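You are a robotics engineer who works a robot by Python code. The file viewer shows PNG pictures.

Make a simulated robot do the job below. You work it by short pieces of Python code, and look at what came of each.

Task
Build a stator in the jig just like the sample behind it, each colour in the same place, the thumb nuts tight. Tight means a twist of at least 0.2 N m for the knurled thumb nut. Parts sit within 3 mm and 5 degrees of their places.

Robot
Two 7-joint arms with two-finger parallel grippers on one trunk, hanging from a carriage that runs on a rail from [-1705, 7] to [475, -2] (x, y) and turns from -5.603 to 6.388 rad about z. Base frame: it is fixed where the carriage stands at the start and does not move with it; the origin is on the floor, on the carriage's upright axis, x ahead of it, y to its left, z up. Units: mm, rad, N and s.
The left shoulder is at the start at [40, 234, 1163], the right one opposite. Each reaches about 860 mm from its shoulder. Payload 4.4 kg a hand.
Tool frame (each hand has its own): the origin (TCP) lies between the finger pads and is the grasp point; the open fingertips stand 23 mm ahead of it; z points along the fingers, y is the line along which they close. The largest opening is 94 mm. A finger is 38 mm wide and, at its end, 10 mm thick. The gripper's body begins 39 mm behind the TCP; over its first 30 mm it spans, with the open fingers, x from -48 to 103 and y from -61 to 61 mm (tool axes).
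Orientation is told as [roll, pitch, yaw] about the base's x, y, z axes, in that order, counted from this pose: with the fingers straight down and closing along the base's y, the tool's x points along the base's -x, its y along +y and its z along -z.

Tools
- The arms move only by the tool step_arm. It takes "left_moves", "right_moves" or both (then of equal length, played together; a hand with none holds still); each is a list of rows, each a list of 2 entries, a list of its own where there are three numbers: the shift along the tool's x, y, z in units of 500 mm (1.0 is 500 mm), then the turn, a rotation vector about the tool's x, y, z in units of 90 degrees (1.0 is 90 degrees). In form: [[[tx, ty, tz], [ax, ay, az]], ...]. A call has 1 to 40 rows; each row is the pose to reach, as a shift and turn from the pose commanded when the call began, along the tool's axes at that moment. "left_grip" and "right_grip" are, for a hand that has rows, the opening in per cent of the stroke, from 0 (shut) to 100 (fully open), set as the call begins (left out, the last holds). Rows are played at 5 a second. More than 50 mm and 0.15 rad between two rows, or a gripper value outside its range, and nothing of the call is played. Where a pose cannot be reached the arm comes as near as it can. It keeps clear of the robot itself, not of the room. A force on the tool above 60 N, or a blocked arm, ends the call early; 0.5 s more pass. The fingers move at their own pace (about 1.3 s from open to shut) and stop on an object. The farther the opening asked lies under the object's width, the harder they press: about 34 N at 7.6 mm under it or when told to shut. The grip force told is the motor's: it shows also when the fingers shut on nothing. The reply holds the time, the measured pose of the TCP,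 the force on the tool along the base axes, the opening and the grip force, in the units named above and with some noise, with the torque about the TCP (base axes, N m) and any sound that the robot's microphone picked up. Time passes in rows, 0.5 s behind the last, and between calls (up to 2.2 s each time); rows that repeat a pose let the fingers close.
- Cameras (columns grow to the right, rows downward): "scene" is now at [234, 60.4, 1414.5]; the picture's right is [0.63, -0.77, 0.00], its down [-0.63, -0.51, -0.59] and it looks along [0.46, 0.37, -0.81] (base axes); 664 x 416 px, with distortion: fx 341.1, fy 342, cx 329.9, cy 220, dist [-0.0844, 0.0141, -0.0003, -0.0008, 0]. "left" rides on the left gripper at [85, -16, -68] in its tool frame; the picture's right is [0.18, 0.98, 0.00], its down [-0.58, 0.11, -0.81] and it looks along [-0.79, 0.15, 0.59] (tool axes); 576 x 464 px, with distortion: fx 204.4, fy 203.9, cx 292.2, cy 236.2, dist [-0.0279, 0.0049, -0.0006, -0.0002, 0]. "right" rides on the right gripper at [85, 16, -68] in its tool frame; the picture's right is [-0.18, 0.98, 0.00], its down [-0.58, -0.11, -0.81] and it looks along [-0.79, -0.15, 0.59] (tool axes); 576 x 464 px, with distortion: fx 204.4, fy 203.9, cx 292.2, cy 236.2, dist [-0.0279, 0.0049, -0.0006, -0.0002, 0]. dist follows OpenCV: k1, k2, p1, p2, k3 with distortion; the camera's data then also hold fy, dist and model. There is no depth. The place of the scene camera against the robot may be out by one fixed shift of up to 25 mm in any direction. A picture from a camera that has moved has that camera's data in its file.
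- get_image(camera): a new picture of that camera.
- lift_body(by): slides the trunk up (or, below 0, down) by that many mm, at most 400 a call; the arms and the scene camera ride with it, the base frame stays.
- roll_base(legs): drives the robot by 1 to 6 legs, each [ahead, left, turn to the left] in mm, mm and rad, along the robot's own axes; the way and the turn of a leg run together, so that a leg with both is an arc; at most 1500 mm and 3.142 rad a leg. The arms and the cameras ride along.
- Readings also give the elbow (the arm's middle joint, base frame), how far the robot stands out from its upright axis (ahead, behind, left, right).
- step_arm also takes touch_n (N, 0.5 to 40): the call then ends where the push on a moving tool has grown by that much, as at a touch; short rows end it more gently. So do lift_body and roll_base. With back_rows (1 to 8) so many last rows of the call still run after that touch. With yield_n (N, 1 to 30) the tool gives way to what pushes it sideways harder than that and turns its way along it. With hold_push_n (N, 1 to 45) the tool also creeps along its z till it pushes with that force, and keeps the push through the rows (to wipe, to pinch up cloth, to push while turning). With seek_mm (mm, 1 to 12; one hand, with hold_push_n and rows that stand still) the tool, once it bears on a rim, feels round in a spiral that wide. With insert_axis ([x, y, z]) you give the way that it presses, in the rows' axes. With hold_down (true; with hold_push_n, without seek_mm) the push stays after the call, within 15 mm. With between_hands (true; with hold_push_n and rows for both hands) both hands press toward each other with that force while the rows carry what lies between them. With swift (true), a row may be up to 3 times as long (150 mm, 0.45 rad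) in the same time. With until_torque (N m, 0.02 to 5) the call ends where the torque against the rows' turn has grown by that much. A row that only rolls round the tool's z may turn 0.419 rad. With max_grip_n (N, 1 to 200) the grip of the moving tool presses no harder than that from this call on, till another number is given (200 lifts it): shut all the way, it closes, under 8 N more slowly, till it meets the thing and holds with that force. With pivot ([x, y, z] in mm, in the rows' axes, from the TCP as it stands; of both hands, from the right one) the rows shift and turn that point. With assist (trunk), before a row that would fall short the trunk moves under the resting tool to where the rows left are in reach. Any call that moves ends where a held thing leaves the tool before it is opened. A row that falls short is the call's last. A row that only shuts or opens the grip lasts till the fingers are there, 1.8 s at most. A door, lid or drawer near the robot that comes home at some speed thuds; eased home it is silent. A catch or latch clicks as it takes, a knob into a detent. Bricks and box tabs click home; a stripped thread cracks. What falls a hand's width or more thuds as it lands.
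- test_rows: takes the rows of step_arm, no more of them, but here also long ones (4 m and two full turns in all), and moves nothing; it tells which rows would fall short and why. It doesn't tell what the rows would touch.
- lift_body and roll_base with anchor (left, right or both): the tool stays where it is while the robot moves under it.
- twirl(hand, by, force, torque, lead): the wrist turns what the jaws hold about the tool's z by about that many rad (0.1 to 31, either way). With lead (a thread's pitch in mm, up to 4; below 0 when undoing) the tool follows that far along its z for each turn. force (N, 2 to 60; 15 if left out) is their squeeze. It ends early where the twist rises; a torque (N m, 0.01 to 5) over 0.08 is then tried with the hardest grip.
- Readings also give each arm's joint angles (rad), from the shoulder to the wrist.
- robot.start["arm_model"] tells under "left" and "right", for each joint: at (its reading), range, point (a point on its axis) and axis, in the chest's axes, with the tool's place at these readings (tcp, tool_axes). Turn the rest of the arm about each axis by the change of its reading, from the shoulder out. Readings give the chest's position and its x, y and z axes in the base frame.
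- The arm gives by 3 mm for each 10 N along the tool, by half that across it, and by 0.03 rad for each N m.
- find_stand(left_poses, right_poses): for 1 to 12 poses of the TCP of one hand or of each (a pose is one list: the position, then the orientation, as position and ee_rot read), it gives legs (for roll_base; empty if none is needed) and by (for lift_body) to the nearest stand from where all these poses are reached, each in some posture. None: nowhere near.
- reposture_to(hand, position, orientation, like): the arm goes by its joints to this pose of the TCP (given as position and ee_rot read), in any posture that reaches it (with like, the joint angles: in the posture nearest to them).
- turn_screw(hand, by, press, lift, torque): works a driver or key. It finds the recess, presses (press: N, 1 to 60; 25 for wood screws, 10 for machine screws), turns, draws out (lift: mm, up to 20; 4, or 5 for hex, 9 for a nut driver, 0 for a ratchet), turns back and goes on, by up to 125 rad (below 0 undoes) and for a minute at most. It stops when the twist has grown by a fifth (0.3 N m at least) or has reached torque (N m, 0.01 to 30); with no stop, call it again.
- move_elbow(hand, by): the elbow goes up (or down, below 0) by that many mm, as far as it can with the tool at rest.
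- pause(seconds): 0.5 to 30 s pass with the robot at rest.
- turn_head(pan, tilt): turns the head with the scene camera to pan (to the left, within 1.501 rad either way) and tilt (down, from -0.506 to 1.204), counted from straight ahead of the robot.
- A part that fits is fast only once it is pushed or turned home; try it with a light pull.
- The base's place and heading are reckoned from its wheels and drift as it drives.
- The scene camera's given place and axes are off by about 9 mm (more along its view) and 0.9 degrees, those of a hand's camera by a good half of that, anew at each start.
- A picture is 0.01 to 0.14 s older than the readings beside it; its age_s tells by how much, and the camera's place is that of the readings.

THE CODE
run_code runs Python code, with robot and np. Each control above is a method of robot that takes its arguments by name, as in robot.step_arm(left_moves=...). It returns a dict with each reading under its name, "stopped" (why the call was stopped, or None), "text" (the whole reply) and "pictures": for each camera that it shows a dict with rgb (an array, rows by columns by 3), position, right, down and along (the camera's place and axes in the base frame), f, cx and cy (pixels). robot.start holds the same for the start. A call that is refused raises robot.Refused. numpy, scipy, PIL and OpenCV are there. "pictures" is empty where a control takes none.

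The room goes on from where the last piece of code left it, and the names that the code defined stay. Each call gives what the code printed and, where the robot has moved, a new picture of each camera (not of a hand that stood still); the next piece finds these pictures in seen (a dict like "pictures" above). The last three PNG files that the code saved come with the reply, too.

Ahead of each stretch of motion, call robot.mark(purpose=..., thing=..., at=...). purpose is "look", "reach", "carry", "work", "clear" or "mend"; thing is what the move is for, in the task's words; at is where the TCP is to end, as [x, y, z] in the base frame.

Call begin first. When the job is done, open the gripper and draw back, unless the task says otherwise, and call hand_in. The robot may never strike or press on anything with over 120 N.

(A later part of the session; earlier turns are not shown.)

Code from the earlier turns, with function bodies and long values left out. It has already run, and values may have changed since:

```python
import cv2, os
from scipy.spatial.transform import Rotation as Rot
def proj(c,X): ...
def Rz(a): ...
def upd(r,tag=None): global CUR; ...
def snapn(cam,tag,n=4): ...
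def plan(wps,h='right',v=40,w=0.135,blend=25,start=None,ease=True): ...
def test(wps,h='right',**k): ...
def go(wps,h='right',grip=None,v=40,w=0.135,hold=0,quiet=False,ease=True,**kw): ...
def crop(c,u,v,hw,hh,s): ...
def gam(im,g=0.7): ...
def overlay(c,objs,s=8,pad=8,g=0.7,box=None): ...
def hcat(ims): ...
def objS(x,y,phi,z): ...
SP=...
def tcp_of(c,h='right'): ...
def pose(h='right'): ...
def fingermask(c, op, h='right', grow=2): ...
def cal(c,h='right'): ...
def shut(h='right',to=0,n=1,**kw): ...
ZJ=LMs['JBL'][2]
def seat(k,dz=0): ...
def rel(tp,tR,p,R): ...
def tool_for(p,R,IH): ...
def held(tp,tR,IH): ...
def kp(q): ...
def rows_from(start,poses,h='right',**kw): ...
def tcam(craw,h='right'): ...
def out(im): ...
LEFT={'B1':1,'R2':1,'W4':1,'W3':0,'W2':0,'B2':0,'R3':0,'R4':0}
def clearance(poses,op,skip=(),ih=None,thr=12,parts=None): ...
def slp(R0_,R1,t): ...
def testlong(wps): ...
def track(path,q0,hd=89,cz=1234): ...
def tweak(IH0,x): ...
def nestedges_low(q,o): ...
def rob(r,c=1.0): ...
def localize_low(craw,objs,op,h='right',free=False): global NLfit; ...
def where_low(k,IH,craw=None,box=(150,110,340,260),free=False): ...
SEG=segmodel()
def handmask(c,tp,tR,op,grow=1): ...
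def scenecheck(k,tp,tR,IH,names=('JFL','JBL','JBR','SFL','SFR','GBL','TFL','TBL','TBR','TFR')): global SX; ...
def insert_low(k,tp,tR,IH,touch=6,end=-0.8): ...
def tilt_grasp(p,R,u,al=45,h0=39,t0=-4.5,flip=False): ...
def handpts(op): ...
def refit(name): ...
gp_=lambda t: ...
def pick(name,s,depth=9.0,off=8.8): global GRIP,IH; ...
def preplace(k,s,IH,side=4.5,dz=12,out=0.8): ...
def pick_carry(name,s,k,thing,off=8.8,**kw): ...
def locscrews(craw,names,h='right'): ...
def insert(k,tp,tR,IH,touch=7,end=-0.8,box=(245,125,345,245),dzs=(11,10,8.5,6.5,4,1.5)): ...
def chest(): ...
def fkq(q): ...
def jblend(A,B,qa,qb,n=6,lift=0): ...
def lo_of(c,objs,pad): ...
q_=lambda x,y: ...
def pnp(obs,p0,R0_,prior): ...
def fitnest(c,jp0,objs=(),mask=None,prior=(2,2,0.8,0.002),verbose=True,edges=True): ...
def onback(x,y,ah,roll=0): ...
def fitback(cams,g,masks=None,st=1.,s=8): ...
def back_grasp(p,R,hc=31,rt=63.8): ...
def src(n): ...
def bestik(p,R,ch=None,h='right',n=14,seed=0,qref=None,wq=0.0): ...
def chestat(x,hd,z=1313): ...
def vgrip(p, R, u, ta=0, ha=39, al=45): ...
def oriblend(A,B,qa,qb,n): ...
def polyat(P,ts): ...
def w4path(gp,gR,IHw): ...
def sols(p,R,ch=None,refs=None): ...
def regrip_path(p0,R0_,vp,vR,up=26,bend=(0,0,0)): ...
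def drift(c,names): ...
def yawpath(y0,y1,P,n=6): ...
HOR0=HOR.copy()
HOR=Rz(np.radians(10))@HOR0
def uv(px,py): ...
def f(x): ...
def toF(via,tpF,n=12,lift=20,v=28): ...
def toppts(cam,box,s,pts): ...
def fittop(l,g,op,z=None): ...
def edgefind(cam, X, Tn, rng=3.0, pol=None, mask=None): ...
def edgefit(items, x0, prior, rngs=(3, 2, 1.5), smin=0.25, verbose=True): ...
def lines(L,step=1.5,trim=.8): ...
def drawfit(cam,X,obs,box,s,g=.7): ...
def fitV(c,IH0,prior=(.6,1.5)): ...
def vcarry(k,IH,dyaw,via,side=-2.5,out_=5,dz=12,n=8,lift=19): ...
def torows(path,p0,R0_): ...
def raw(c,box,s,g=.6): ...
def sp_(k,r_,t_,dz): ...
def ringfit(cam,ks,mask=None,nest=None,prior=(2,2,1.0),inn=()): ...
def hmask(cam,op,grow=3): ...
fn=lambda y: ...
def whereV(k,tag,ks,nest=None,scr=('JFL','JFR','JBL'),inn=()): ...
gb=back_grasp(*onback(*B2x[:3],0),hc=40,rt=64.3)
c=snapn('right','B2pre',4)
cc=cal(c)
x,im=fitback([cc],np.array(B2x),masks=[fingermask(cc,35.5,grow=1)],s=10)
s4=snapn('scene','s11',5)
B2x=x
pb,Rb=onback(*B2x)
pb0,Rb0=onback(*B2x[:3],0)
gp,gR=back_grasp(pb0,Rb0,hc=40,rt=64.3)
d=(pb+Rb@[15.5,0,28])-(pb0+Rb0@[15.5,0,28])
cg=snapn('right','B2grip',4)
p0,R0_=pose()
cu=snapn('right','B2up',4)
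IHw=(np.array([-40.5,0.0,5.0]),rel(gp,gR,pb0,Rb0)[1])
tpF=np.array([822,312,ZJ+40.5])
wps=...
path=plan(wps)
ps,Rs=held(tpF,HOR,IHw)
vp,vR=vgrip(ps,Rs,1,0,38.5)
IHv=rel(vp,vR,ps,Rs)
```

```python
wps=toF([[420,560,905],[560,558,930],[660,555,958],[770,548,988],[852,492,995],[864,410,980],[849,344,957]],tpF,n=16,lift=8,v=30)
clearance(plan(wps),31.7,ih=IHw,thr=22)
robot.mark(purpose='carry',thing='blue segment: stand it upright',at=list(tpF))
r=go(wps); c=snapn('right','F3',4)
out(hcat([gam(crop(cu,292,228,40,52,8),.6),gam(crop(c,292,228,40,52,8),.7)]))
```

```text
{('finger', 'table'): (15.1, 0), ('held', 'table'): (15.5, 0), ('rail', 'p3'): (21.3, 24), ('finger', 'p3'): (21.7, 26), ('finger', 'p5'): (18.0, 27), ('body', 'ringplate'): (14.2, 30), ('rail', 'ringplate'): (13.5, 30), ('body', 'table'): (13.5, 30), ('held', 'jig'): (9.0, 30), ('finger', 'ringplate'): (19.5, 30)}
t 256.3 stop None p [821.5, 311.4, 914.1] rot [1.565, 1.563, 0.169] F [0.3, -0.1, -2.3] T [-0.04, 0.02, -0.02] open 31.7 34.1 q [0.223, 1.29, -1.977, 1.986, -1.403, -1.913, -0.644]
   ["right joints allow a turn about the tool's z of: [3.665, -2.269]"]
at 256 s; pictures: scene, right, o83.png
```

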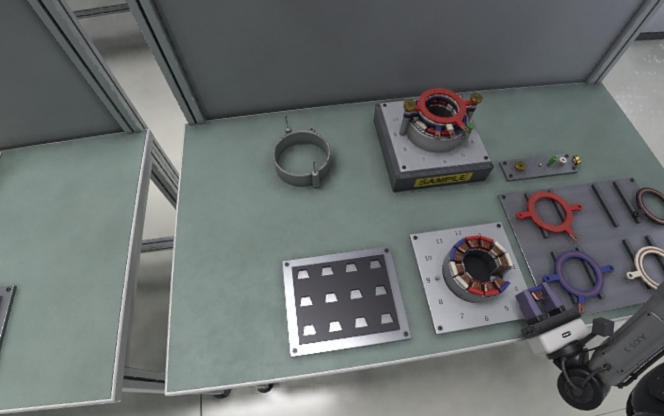

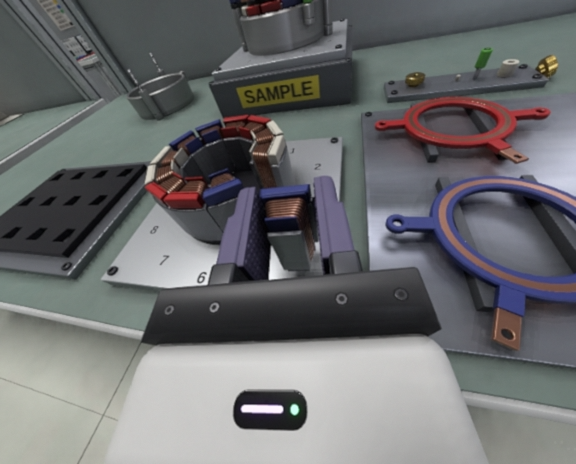

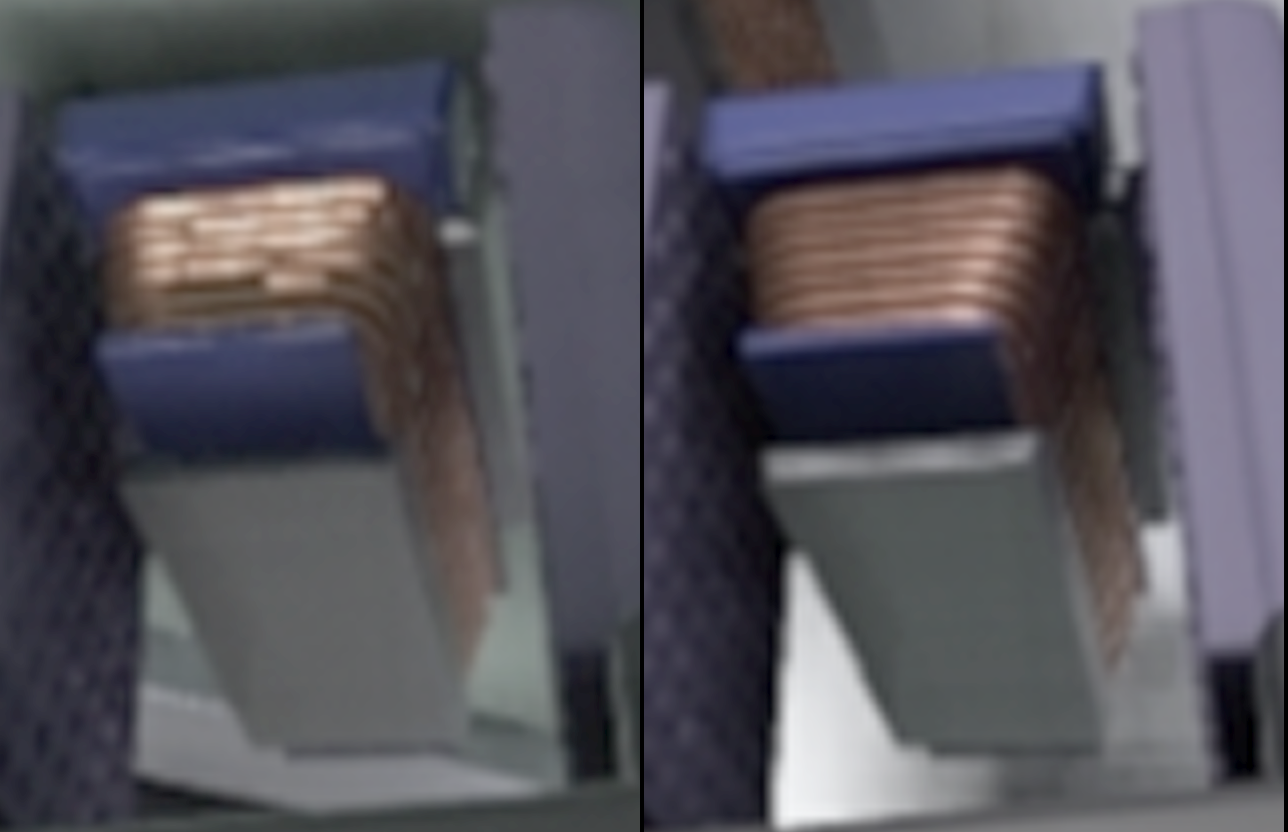

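```python
p0,R0_=pose(); print(p0)
r=rows_from((p0,R0_),[(np.r_[p0[:2],z],HOR) for z in (910,907,904.5,903,902,901,900,899.3,899)],touch_n=3.5)
p0,R0_=pose(); ps,Rs=held(p0,R0_,IHw); SP['B2']=[ps[0],ps[1],np.degrees(np.arctan2(Rs[1,0],Rs[0,0]))+B2x[3],ZJ]; LEFT['B2']=1; print(SP['B2'],ps)
_,ps,Rs=objS(*SP['B2']); vp,vR=vgrip(ps,Rs,1,ta=0,ha=38.5); print(vp)
a=p0+[0,-6,42]; b=vp+[0,0,24]
wps=[(p0+[0,-2,14],R0_,12),(a,R0_,22),((a+b)/2+[0,0,12],slp(R0_,vR,.5)),(b+[0,0,5],vR),(b,vR,8)]
path=plan(wps); clearance(path,41,thr=12); test(wps); print(track(path[::3],CUR['right_joint angles'],113.2,1313))
```

```text
[821.79 310.65 913.95]
t 258.2 stop stopped in row 7 (right hand): the force on the tool changed by as much as was asked; the commanded pose now lies on the row's line, as far along as the tool got p [821.3, 310.9, 902.4] rot [-2.237, 1.566, 2.65] F [-0.3, -0.4, 1.1] T [-0.02, 0.04, -0.01] open 31.7 34.5 q [0.159, 1.264, -1.899, 1.941, -1.403, -1.895, -0.62]
   ["right joints allow a turn about the tool's z of: [3.491, -2.269]", "stopped in row 7 (right hand): the force on the tool changed by as much as was asked; the commanded pose now lies on the row's line, as far along as the tool got"]
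[np.float64(820.6237480594789), np.float64(316.7101525149118), np.float64(96.79066812513207), np.float64(861.7134436118694)] [820.62 316.71 861.7 ]
[817.46 319.35 929.91]
{('finger', 'B2'): (3.0, 1), ('rail', 'ringplate'): (7.9, 0), ('body', 'table'): (7.9, 0)}
18 rows: every row is in reach
[[   0.16    1.27   -1.9     1.95   -1.41   -1.9    -0.62    0.   1174.9 ]
 [   0.16    1.35   -1.9     2.12   -1.37   -1.93   -0.66    0.01 1203.33]
 [   0.12    1.35   -1.76    2.3    -1.01   -2.01   -0.58    0.03 1200.7 ]
 [  -0.32    1.33   -1.11    2.43   -0.64   -2.01   -0.56    0.24 1197.27]
 [  -0.7     1.13   -0.4     2.49   -0.3    -2.01   -0.69    0.18 1162.58]
 [  -0.11    1.36   -0.88    2.46    0.44   -2.01   -0.18    0.65 1208.97]]
at 258 s; pictures: scene, right
```

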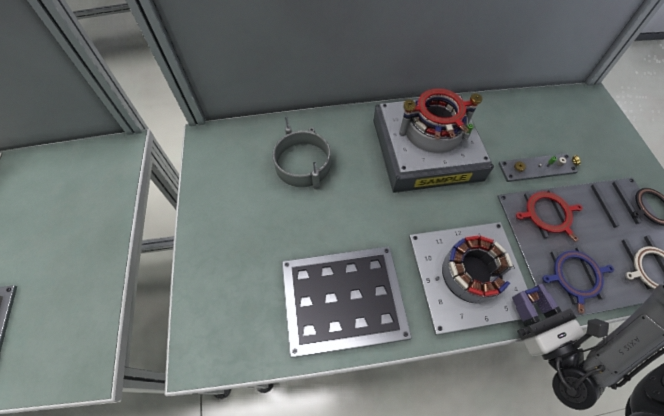

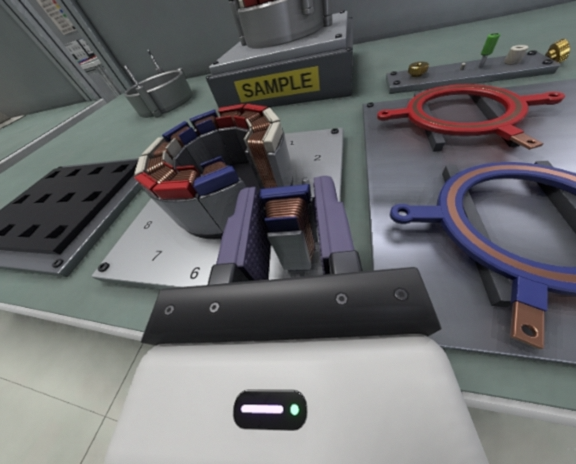

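```python
def AZ(psi,dn): return Rz(np.radians(psi-90))@Rot.from_euler('x',-dn,degrees=True).as_matrix()@HOR0
psi1=np.degrees(np.arctan2(vR[1,2],vR[0,2])); print(psi1,Rot.from_matrix(AZ(psi1,45).T@vR).magnitude())
wps=[(p0+[0,-1,14],AZ(100,6),12),(p0+[-1,0,42],AZ(100,32),22),(vp+[0,0,36],AZ(75,55)),(vp+[0,0,32],AZ(38,56)),(b+[0,0,3],vR),(b,vR,8)]
path=plan(wps); clearance(path,42,thr=12); test(wps); print(track(path[::3]+[(vp,vR)],CUR['right_joint angles'],113.2,1313))
```

```text
6.79066812513206 0.0
{('finger', 'B2'): (3.4, 1), ('rail', 'ringplate'): (9.3, 0), ('body', 'table'): (9.8, 0)}
20 rows: right hand would fall short: row 9, 10, 11, 12, 13, 14, 15, 16, 17, 18, 19, 20 (row 9: joint 4 at its end (1 is at the shoulder); short by 3.0 mm and 0.052 rad; another posture of the arm reaches the last pose; with assist the robot looks for a place from which the rows are in reach)
[[   0.16    1.28   -1.9     1.97   -1.39   -1.87   -0.62    0.   1179.18]
 [   0.2     1.49   -1.9     2.23   -1.22   -1.54   -0.68    0.03 1253.5 ]
 [   0.25    1.64   -1.82    2.44   -0.82   -1.3    -0.74    0.03 1308.38]
 [   0.34    1.69   -1.7     2.51   -0.28   -1.23   -0.77   12.48 1324.65]
 [   0.41    1.6    -1.64    2.51    0.04   -1.44   -0.58   16.27 1294.35]
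 [   0.47    1.51   -1.57    2.51    0.33   -1.7    -0.32    4.45 1263.95]
 [   0.49    1.41   -1.51    2.44    0.59   -1.91   -0.04    0.02 1233.81]
 [   0.47    1.36   -1.52    2.37    0.57   -1.88   -0.02    0.   1216.91]]
at 258 s; pictures: scene
```

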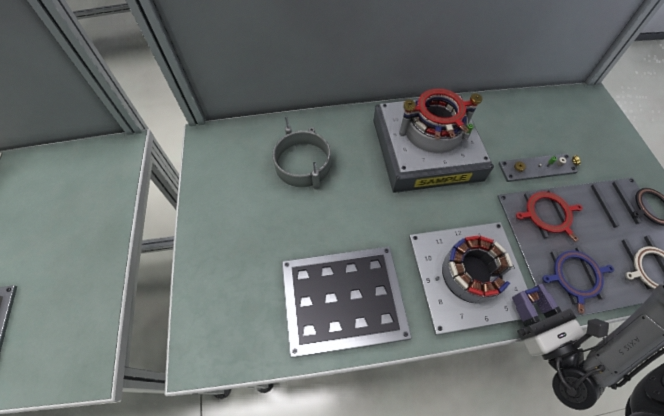

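```python
for off,d1,d2 in(((18,14),42,47),((26,20),44,50),((30,26),46,52)):
    o=np.r_[off,0]
    wps=[(p0+[0,-1,14],AZ(100,5),12),(p0+[2,4,44],AZ(100,26),22),(vp+o+[0,0,28],AZ(76,d1)),(vp+o*.8+[0,0,28],AZ(42,d2)),(b+[0,0,2],vR),(b,vR,8)]
    path=plan(wps); clearance(path,42,thr=12); test(wps); T=track(path[::2]+[(vp,vR)],CUR['right_joint angles'],113.2,1313); print(T[:,3].max(),T[:,5].min(),T[:,7].max())
```

```text
{('finger', 'B2'): (3.0, 5), ('rail', 'ringplate'): (8.9, 0), ('body', 'table'): (9.3, 0)}
19 rows: every row is in reach
2.5095357342508673 -1.909201010879237 0.020904986734784452
{('finger', 'B2'): (2.9, 5), ('rail', 'ringplate'): (9.0, 0), ('body', 'table'): (9.4, 0)}
19 rows: every row is in reach
2.5003026978049556 -1.9084777327911089 0.022939843209548956
{('finger', 'B2'): (2.7, 4), ('rail', 'ringplate'): (9.1, 0), ('body', 'table'): (9.5, 0)}
19 rows: every row is in reach
2.4906986990709528 -1.9087541091269276 0.025843234471114137
at 258 s; pictures: scene
```

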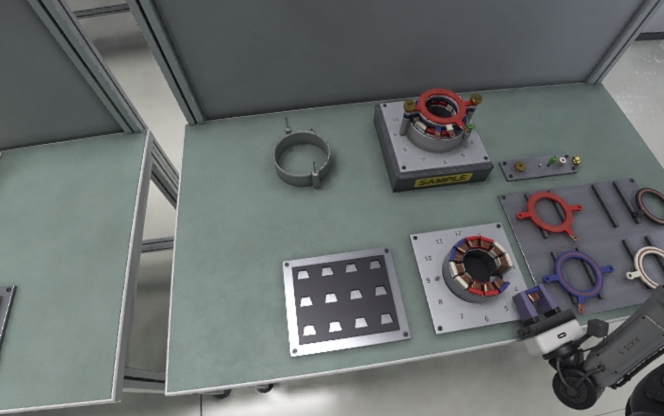

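```python
o=np.array([30,26,0])
wps=[(p0+[0,-1,14],AZ(100,4),12),(p0+[0,0,51],AZ(100,22),22),(vp+o+[0,0,29],AZ(76,45)),(vp+o*.8+[0,0,29],AZ(42,51)),(b+[0,0,3],vR),(b,vR,8)]
path=plan(wps); cl=clearance(path,43,thr=12); rr=test(wps)
if 'every' in rr['text']:
    robot.mark(purpose='reach',thing='blue segment (grip anew on its top)',at=list(vp))
    r=shut(to=43); r=go(wps)
    c=snapn('right','B2v',5); l=locscrews(c,['JFL','JBL','JBR']) if False else None
    out(cv2.resize(gam(c['rgb']),None,fx=2,fy=2,interpolation=cv2.INTER_CUBIC))
```

```text
{('finger', 'B2'): (3.8, 0), ('rail', 'ringplate'): (8.9, 0), ('body', 'table'): (9.2, 0)}
19 rows: every row is in reach
t 259.2 stop None p [821.3, 310.9, 902.4] rot [-2.252, 1.566, 2.635] F [0.5, 0.3, -0.1] T [0.03, 0.01, -0.04] open 42.9 0.0 q [0.159, 1.264, -1.899, 1.941, -1.401, -1.895, -0.62]
   ["right joints allow a turn about the tool's z of: [3.491, -2.269]"]
t 263.4 stop None p [817.2, 318.7, 953.9] rot [0.003, 0.784, -3.02] F [-0.1, 0.4, -0.4] T [0.0, 0.01, 0.02] open 42.9 0.0 q [0.482, 1.4, -1.491, 2.433, 0.609, -1.913, -0.03]
   ["right joints allow a turn about the tool's z of: [3.142, -2.967]"]
at 263 s; pictures: scene, right, o84.png
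```

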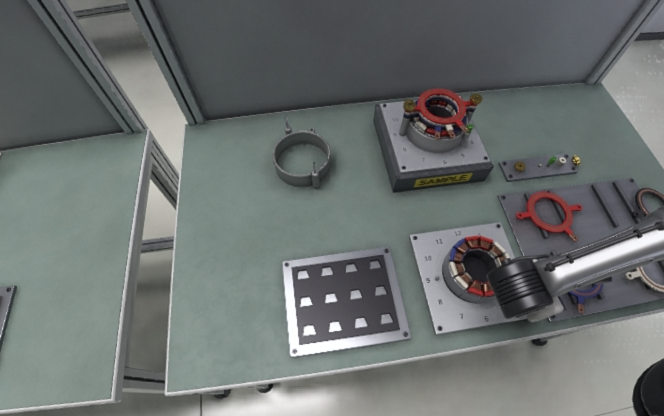

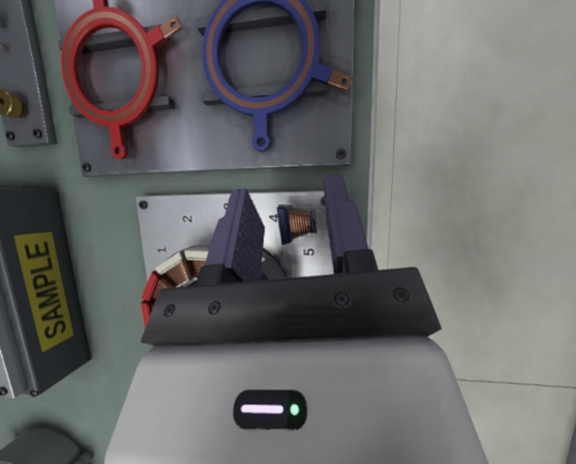

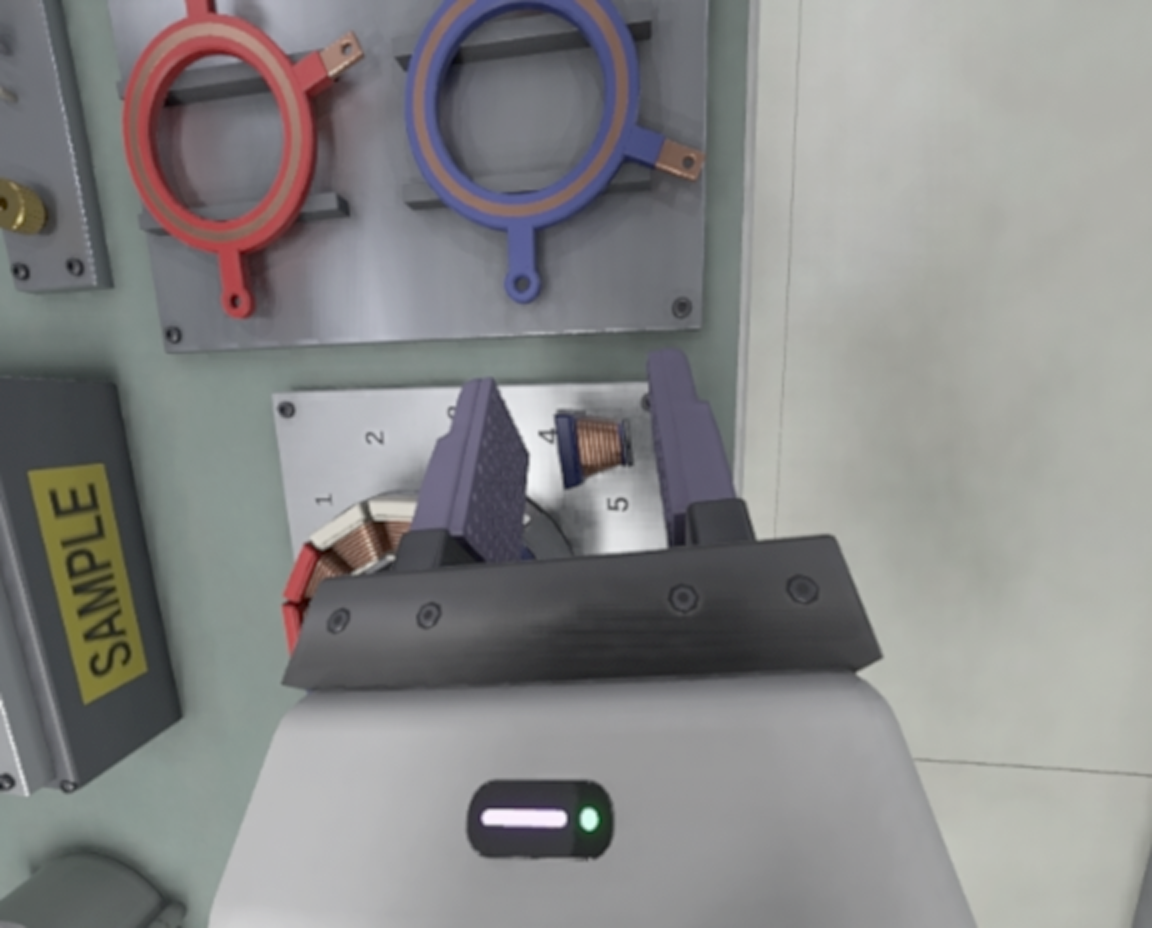

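```python
cc=cal(c); drift(cc,['JBR'])
OUT=lines([((62.3,-13,57),(62.3,13,57)),((62.3,13.9,56.5),(56.0,12.7,56.5)),((54,10.6,50),(41,6.9,50)),((54,-10.6,4),(41,-6.9,4)),((62.3,-15.9,46),(62.3,-15.9,10)),((35.4,-8,47.4),(35.4,8,47.4))],step=1.2,trim=1.0); OUT=(OUT[0]-[47,0,0],OUT[1])
def fitTop(cc,g):
    fn=lambda x:(OUT[0]@objS(*x,ZJ)[2].T+objS(*x,ZJ)[1],OUT[1]@objS(*x,ZJ)[2].T)
    x,obs=edgefit([(cc,fn,None)],g[:3],[2,2,3]); u=proj(cc,objS(*x,ZJ)[1]+[0,0,50]).round().astype(int); bx=(u[0]-26,u[1]-30,u[0]+26,u[1]+30)
    return x,hcat([drawfit(cc,fn(x)[0],obs[0],bx,14),overlay(cc,[objS(*x,ZJ)],14,box=bx)])
x,im=fitTop(cc,SP['B2']); print(x-SP['B2'][:3]); out(im)
```

```text
JBR [0.37 1.28]
edgefit [819.61 317.73  93.93] n 86 med|r| 0.2
[-1.02  1.02 -2.86]
at 263 s; pictures: o85.png
```

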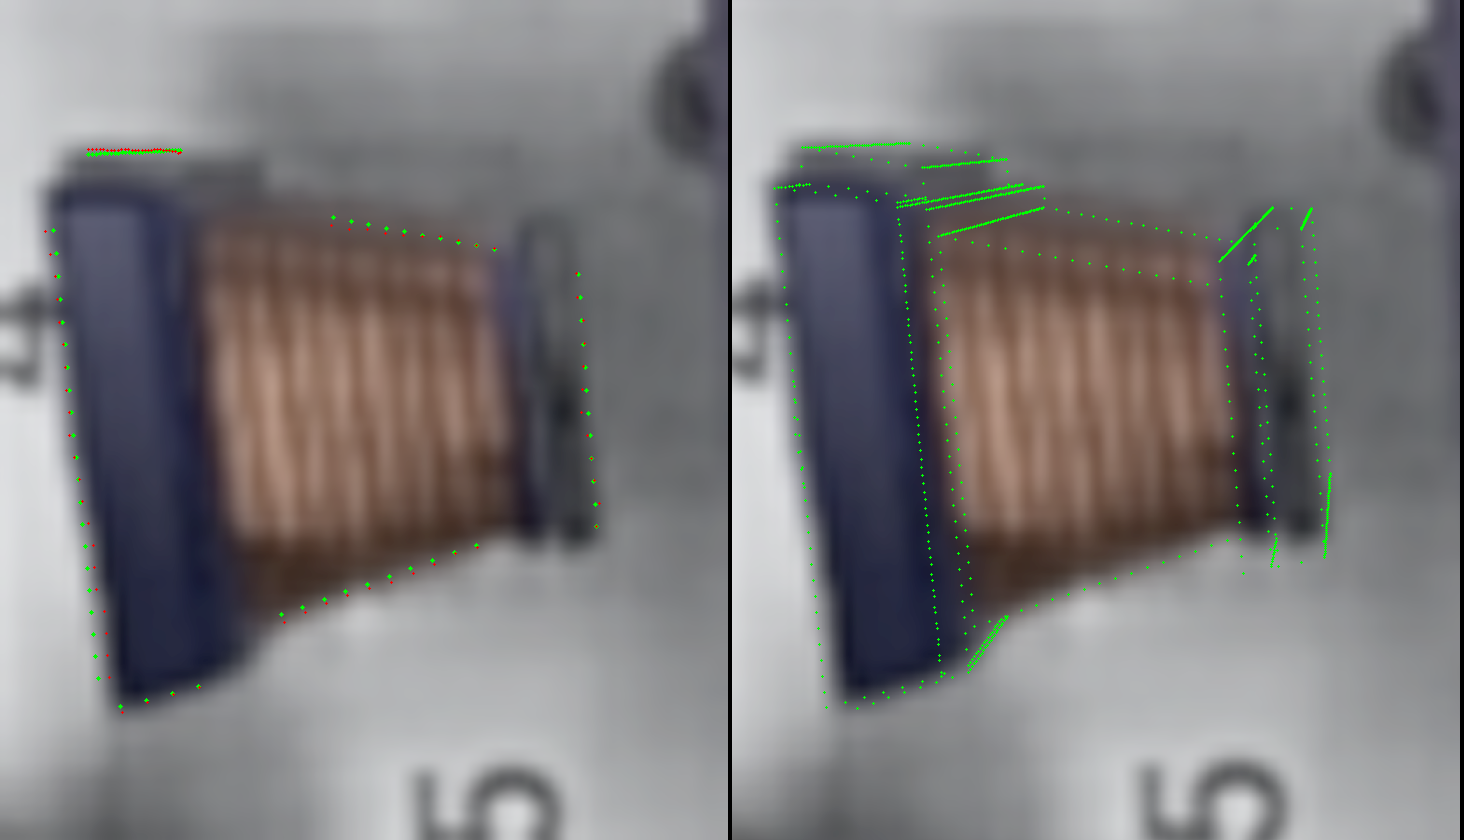

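```python
fn=lambda x:(OUT[0]@objS(*x,96,ZJ)[2].T+objS(*x,96,ZJ)[1],OUT[1]@objS(*x,96,ZJ)[2].T)
x,obs=edgefit([(cc,fn,None)],x[:2],[2,2]); SP['B2']=[x[0],x[1],96,ZJ]
_,ps,Rs=objS(*SP['B2']); vp,vR=vgrip(ps,Rs,1,ta=0,ha=38.3); vp=vp+Rs@[0.1,0,0]
r=go([(vp,vR,7)],grip=37)
c=snapn('right','B2v2',5); cc=cal(c); drift(cc,['JBR'])
x,im=fitTop(cc,SP['B2']); out(im); tp,tR=tcp_of(c); _,ps,Rs=objS(*x,ZJ); print('apex',Rs.T@(tp+tR@[-19,0,23]-ps),np.degrees(Rot.from_matrix(vR.T@tR).as_rotvec()))
```

```text
edgefit [820.25 317.68] n 86 med|r| 0.21
t 265.0 stop None p [816.5, 319.8, 929.5] rot [0.004, 0.787, -3.031] F [0.0, 0.1, 0.0] T [-0.04, 0.01, 0.03] open 36.6 0.0 q [0.522, 1.358, -1.574, 2.37, 0.592, -1.878, -0.003]
   ["right joints allow a turn about the tool's z of: [3.142, -3.142]"]
   JBR [ 1.49 -0.  ]
edgefit [820.13 317.63  93.21] n 86 med|r| 0.22
apex [ 2.82 -0.53 37.67] [-0.02  0.05 -0.08]
at 265 s; pictures: scene, right, o86.png
```

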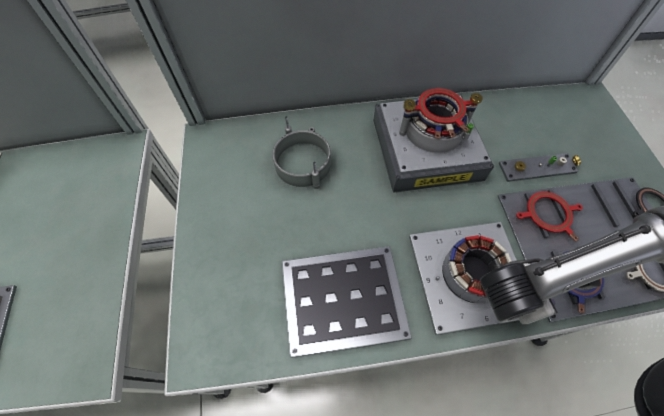

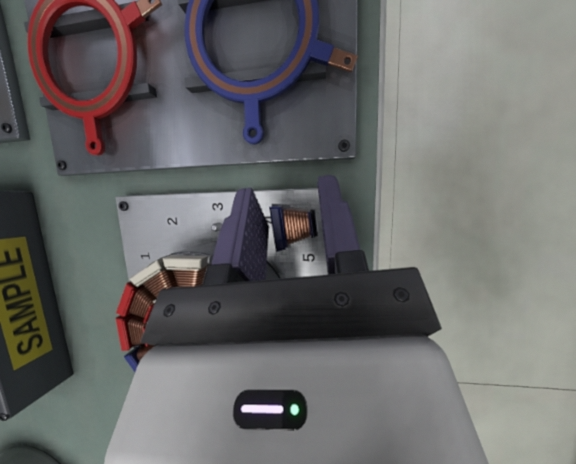

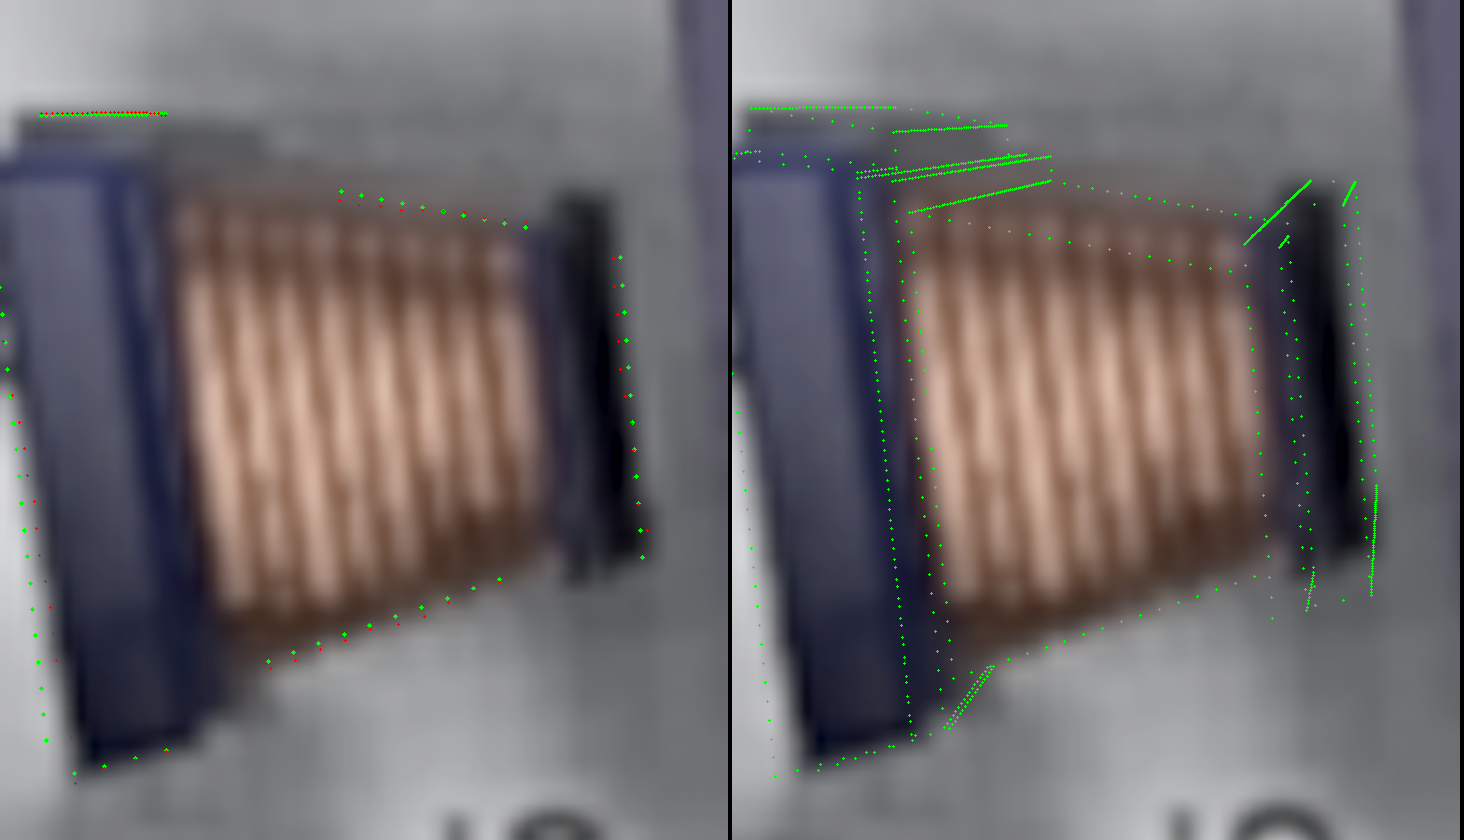

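```python
r=shut(); LEFT.pop('B2',None)
cg=snapn('right','B2vg',5); tp,tR=tcp_of(cg); print(tp)
ps,Rs=objS(820.2,317.65,96.3,ZJ)[1:]; IHv=rel(tp,tR,ps,Rs); print(IHv)
IH=(np.array([IHv[0][0],3.05,IHv[0][2]]),rel(vp,vR,*objS(*SP['B2'])[1:])[1]); print('apex',IH[1].T@(np.array([-19,0,23])-IH[0]))
bx=(262,195,322,262); out(hcat([overlay(tcam(cg),[(SEG,*IH)],13,box=bx,g=.6),raw(cg,bx,13)]))
```

```text
t 265.8 stop None p [816.5, 319.8, 929.5] rot [0.003, 0.785, -3.032] F [-1.2, 0.6, -0.8] T [-0.01, 0.0, 0.02] open 29.3 34.1 q [0.522, 1.358, -1.574, 2.37, 0.593, -1.878, -0.003]
   ["right joints allow a turn about the tool's z of: [3.142, -3.142]"]
[817.66 320.1  929.08]
(array([-46.07,   2.6 ,  49.21]), array([[-0.  , -0.71,  0.71],
       [-1.  ,  0.  ,  0.  ],
       [-0.  , -0.71, -0.71]]))
apex [ 3.05 -0.6  37.67]
at 266 s; pictures: scene, right, o87.png
```

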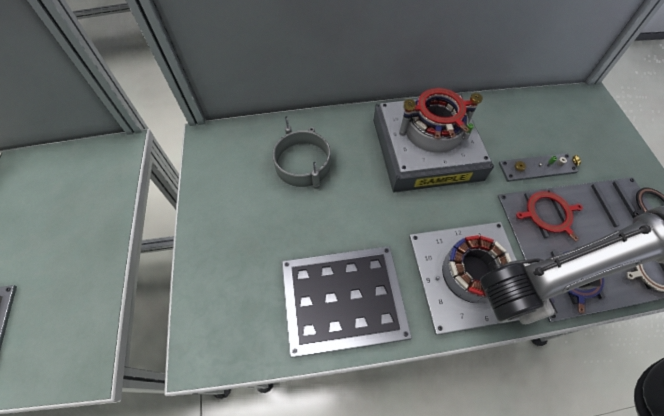

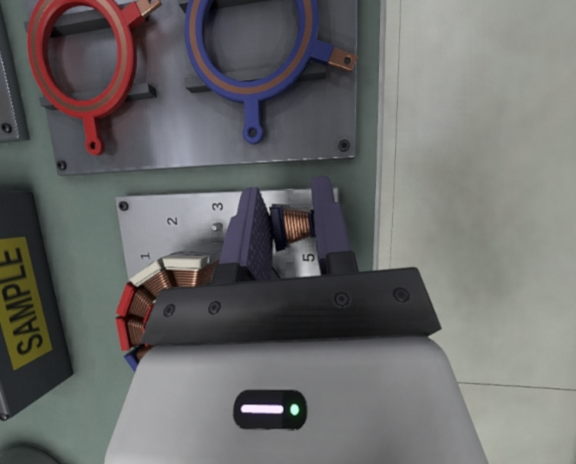

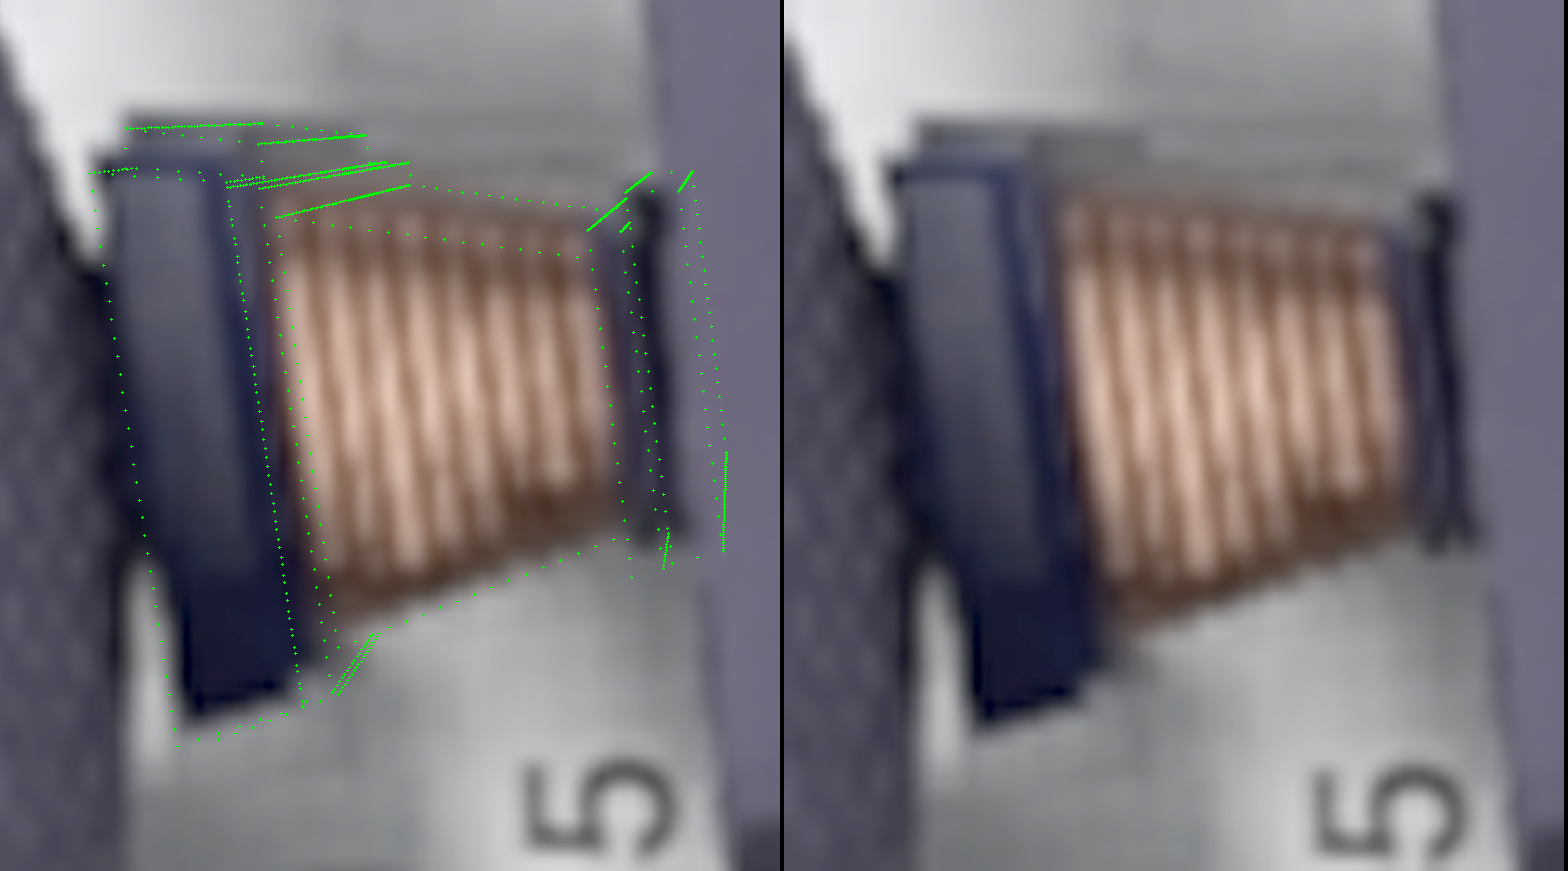

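```python
IH=(IH[0]+IH[1]@[0,-0.9,0],IH[1]); print('apex',IH[1].T@(np.array([-19,0,23])-IH[0]))
p0,R0_=pose(); hp,hR=held(p0,R0_,IH); sp,sR=seat(4)
P=polyat([hp+[0,0,15],[826,335,ZJ+18],sp+sR@[44,0,18]],np.linspace(0,1,6)); a0=96.3; a1=-30.2
wps=[(p0+[0,0,13],R0_,6)]+[tool_for(P[i],Rz(np.radians(a0+(a1-a0)*i/5)),IH) for i in range(1,6)]+[(*tool_for(sp+sR@[24,0,15],sR,IH),12),(*tool_for(sp+sR@[11,0,12],sR,IH),7)]
path=plan(wps); clearance(path,29.3,ih=IH,thr=12); rr=test(wps)
if 'every' in rr['text']:
    robot.mark(purpose='carry',thing='blue segment to place 4',at=list(tool_for(*seat(4,4),IH)[0]))
    r=go(wps); c4=snapn('right','pre4',5)
    out(cv2.resize(gam(c4['rgb']),None,fx=2.5,fy=2.5,interpolation=cv2.INTER_CUBIC))
```

```text
apex [ 3.05  0.3  37.67]
{('finger', 'p5'): (3.5, 23), ('held', 'jig'): (1.9, 0), ('finger', 'p3'): (3.0, 23), ('held', 'p5'): (4.4, 23), ('held', 'p3'): (4.4, 23)}
24 rows: every row is in reach
t 270.9 stop None p [790.4, 368.5, 941.4] rot [0.003, 0.79, 1.051] F [0.3, 0.3, -2.8] T [0.0, 0.0, 0.0] open 29.4 34.2 q [0.497, 1.557, -1.304, 1.892, 2.098, -1.171, 0.895]
   ["right joints allow a turn about the tool's z of: [2.094, -3.84]"]
at 271 s; pictures: scene, right, o88.png
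```

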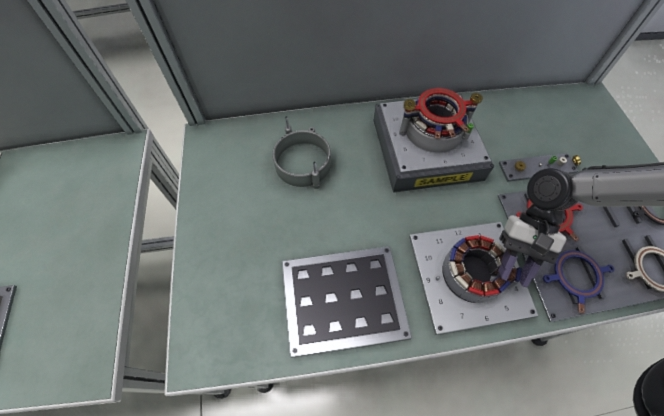

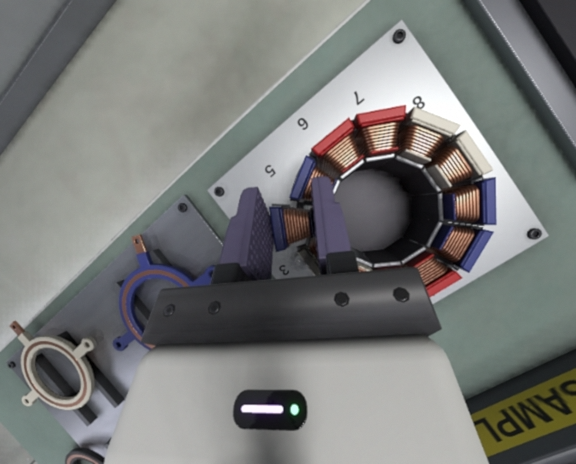

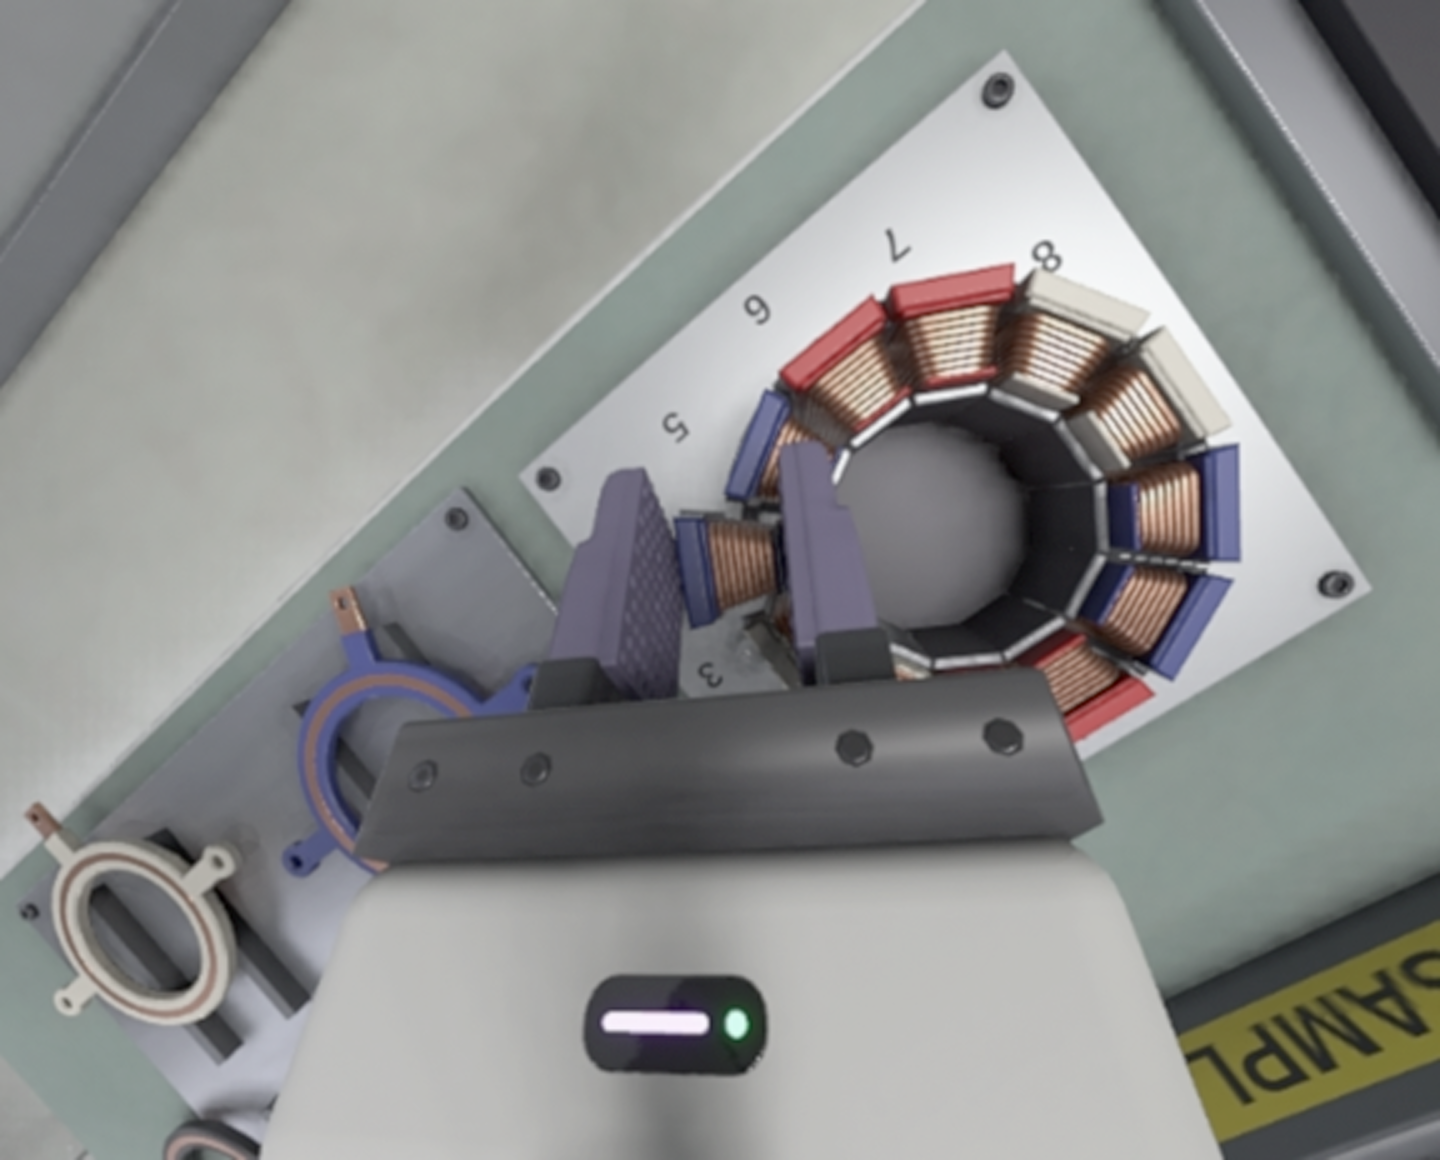

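```python
tp,tR=whereV(4,'pre4b',[5,6,7,8,9,10,11,12],inn=[6,7,8,9,10,11])
```

```text
screws shift [ 0.52 -0.04  1.17] [ 0.07  0.1  -0.01 -0.08 -0.03 -0.06]
edgefit [ 0.46 -0.39 -0.11] n 130 med|r| 0.21
seg err [ 9.42 -0.65 11.6 ] [-0.18  0.18  0.25]
at 271 s; pictures: o89.png
```

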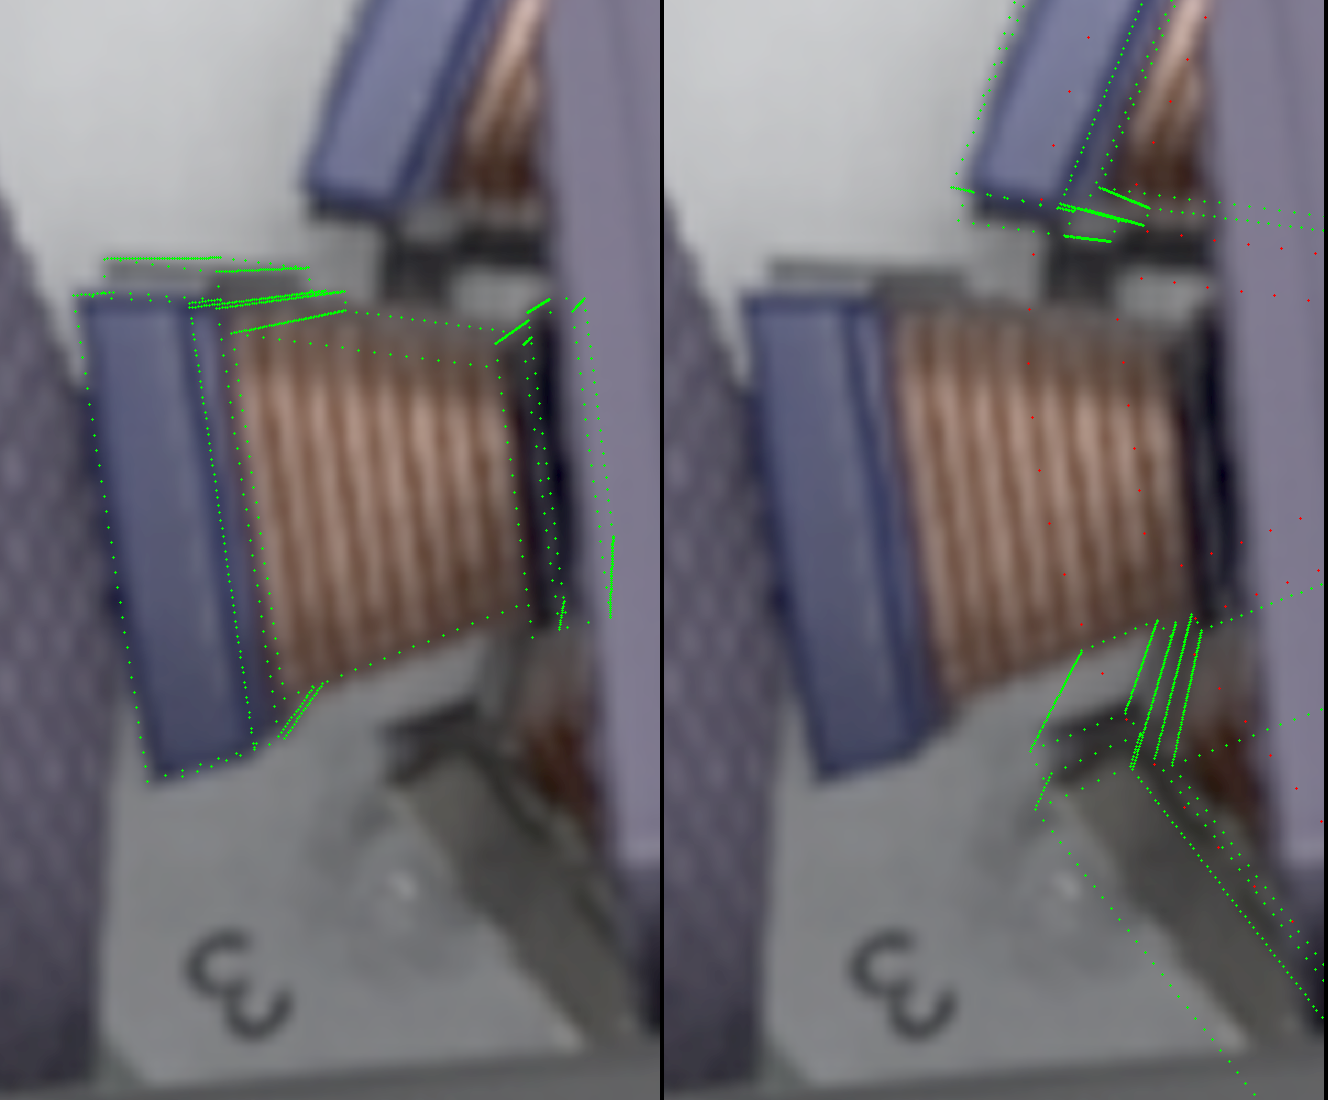

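```python
def spt(k,r_,t_,dz,tilt):
    p,R=seat(k,dz); return tool_for(p+R@[r_,t_,0],R@Rot.from_euler('y',tilt,degrees=True).as_matrix(),IH)
seq=((6.5,-.4,11.3,.7),(3.5,-.3,11,1.4),(1.2,-.3,11,2),(-.3,-.3,10.8,2),(-.7,-.3,10.3,2),(-.7,-.3,9,2),(-.7,-.3,7.3,2),(-.7,-.3,5.6,2),(-.7,-.3,4.2,2),(-.7,-.3,4.2,2))
clearance([spt(4,0,0,4.2,2)],29.4,thr=5)
r=rows_from((tp,tR),[spt(4,*a) for a in seq],touch_n=3.5)
tp,tR=whereV(4,'in4',[5,6,7,8,9,10,11,12],inn=[6,7,8,9,10,11])
```

```text
{('finger', 'p5'): (0.0, 0), ('finger', 'p3'): (0.1, 0)}
t 273.2 stop stopped in row 9 (right hand): the force on the tool changed by as much as was asked; the commanded pose now lies on the row's line, as far along as the tool got p [783.5, 373.4, 936.6] rot [0.049, 0.782, 1.075] F [-1.1, 0.3, 1.2] T [0.05, 0.05, 0.01] open 29.4 33.6 q [0.494, 1.545, -1.302, 1.885, 2.107, -1.141, 0.878]
   ["right joints allow a turn about the tool's z of: [2.094, -3.84]", "stopped in row 9 (right hand): the force on the tool changed by as much as was asked; the commanded pose now lies on the row's line, as far along as the tool got"]
screws shift [0.75 0.22 2.22] [-0.17  0.09  0.15  0.14  0.1  -0.3 ]
edgefit [ 0.27 -0.36 -0.27] n 129 med|r| 0.2
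seg err [-0.29  0.13  7.48] [ 0.24  1.97 -0.34]
at 273 s; pictures: scene, right, o90.png
```

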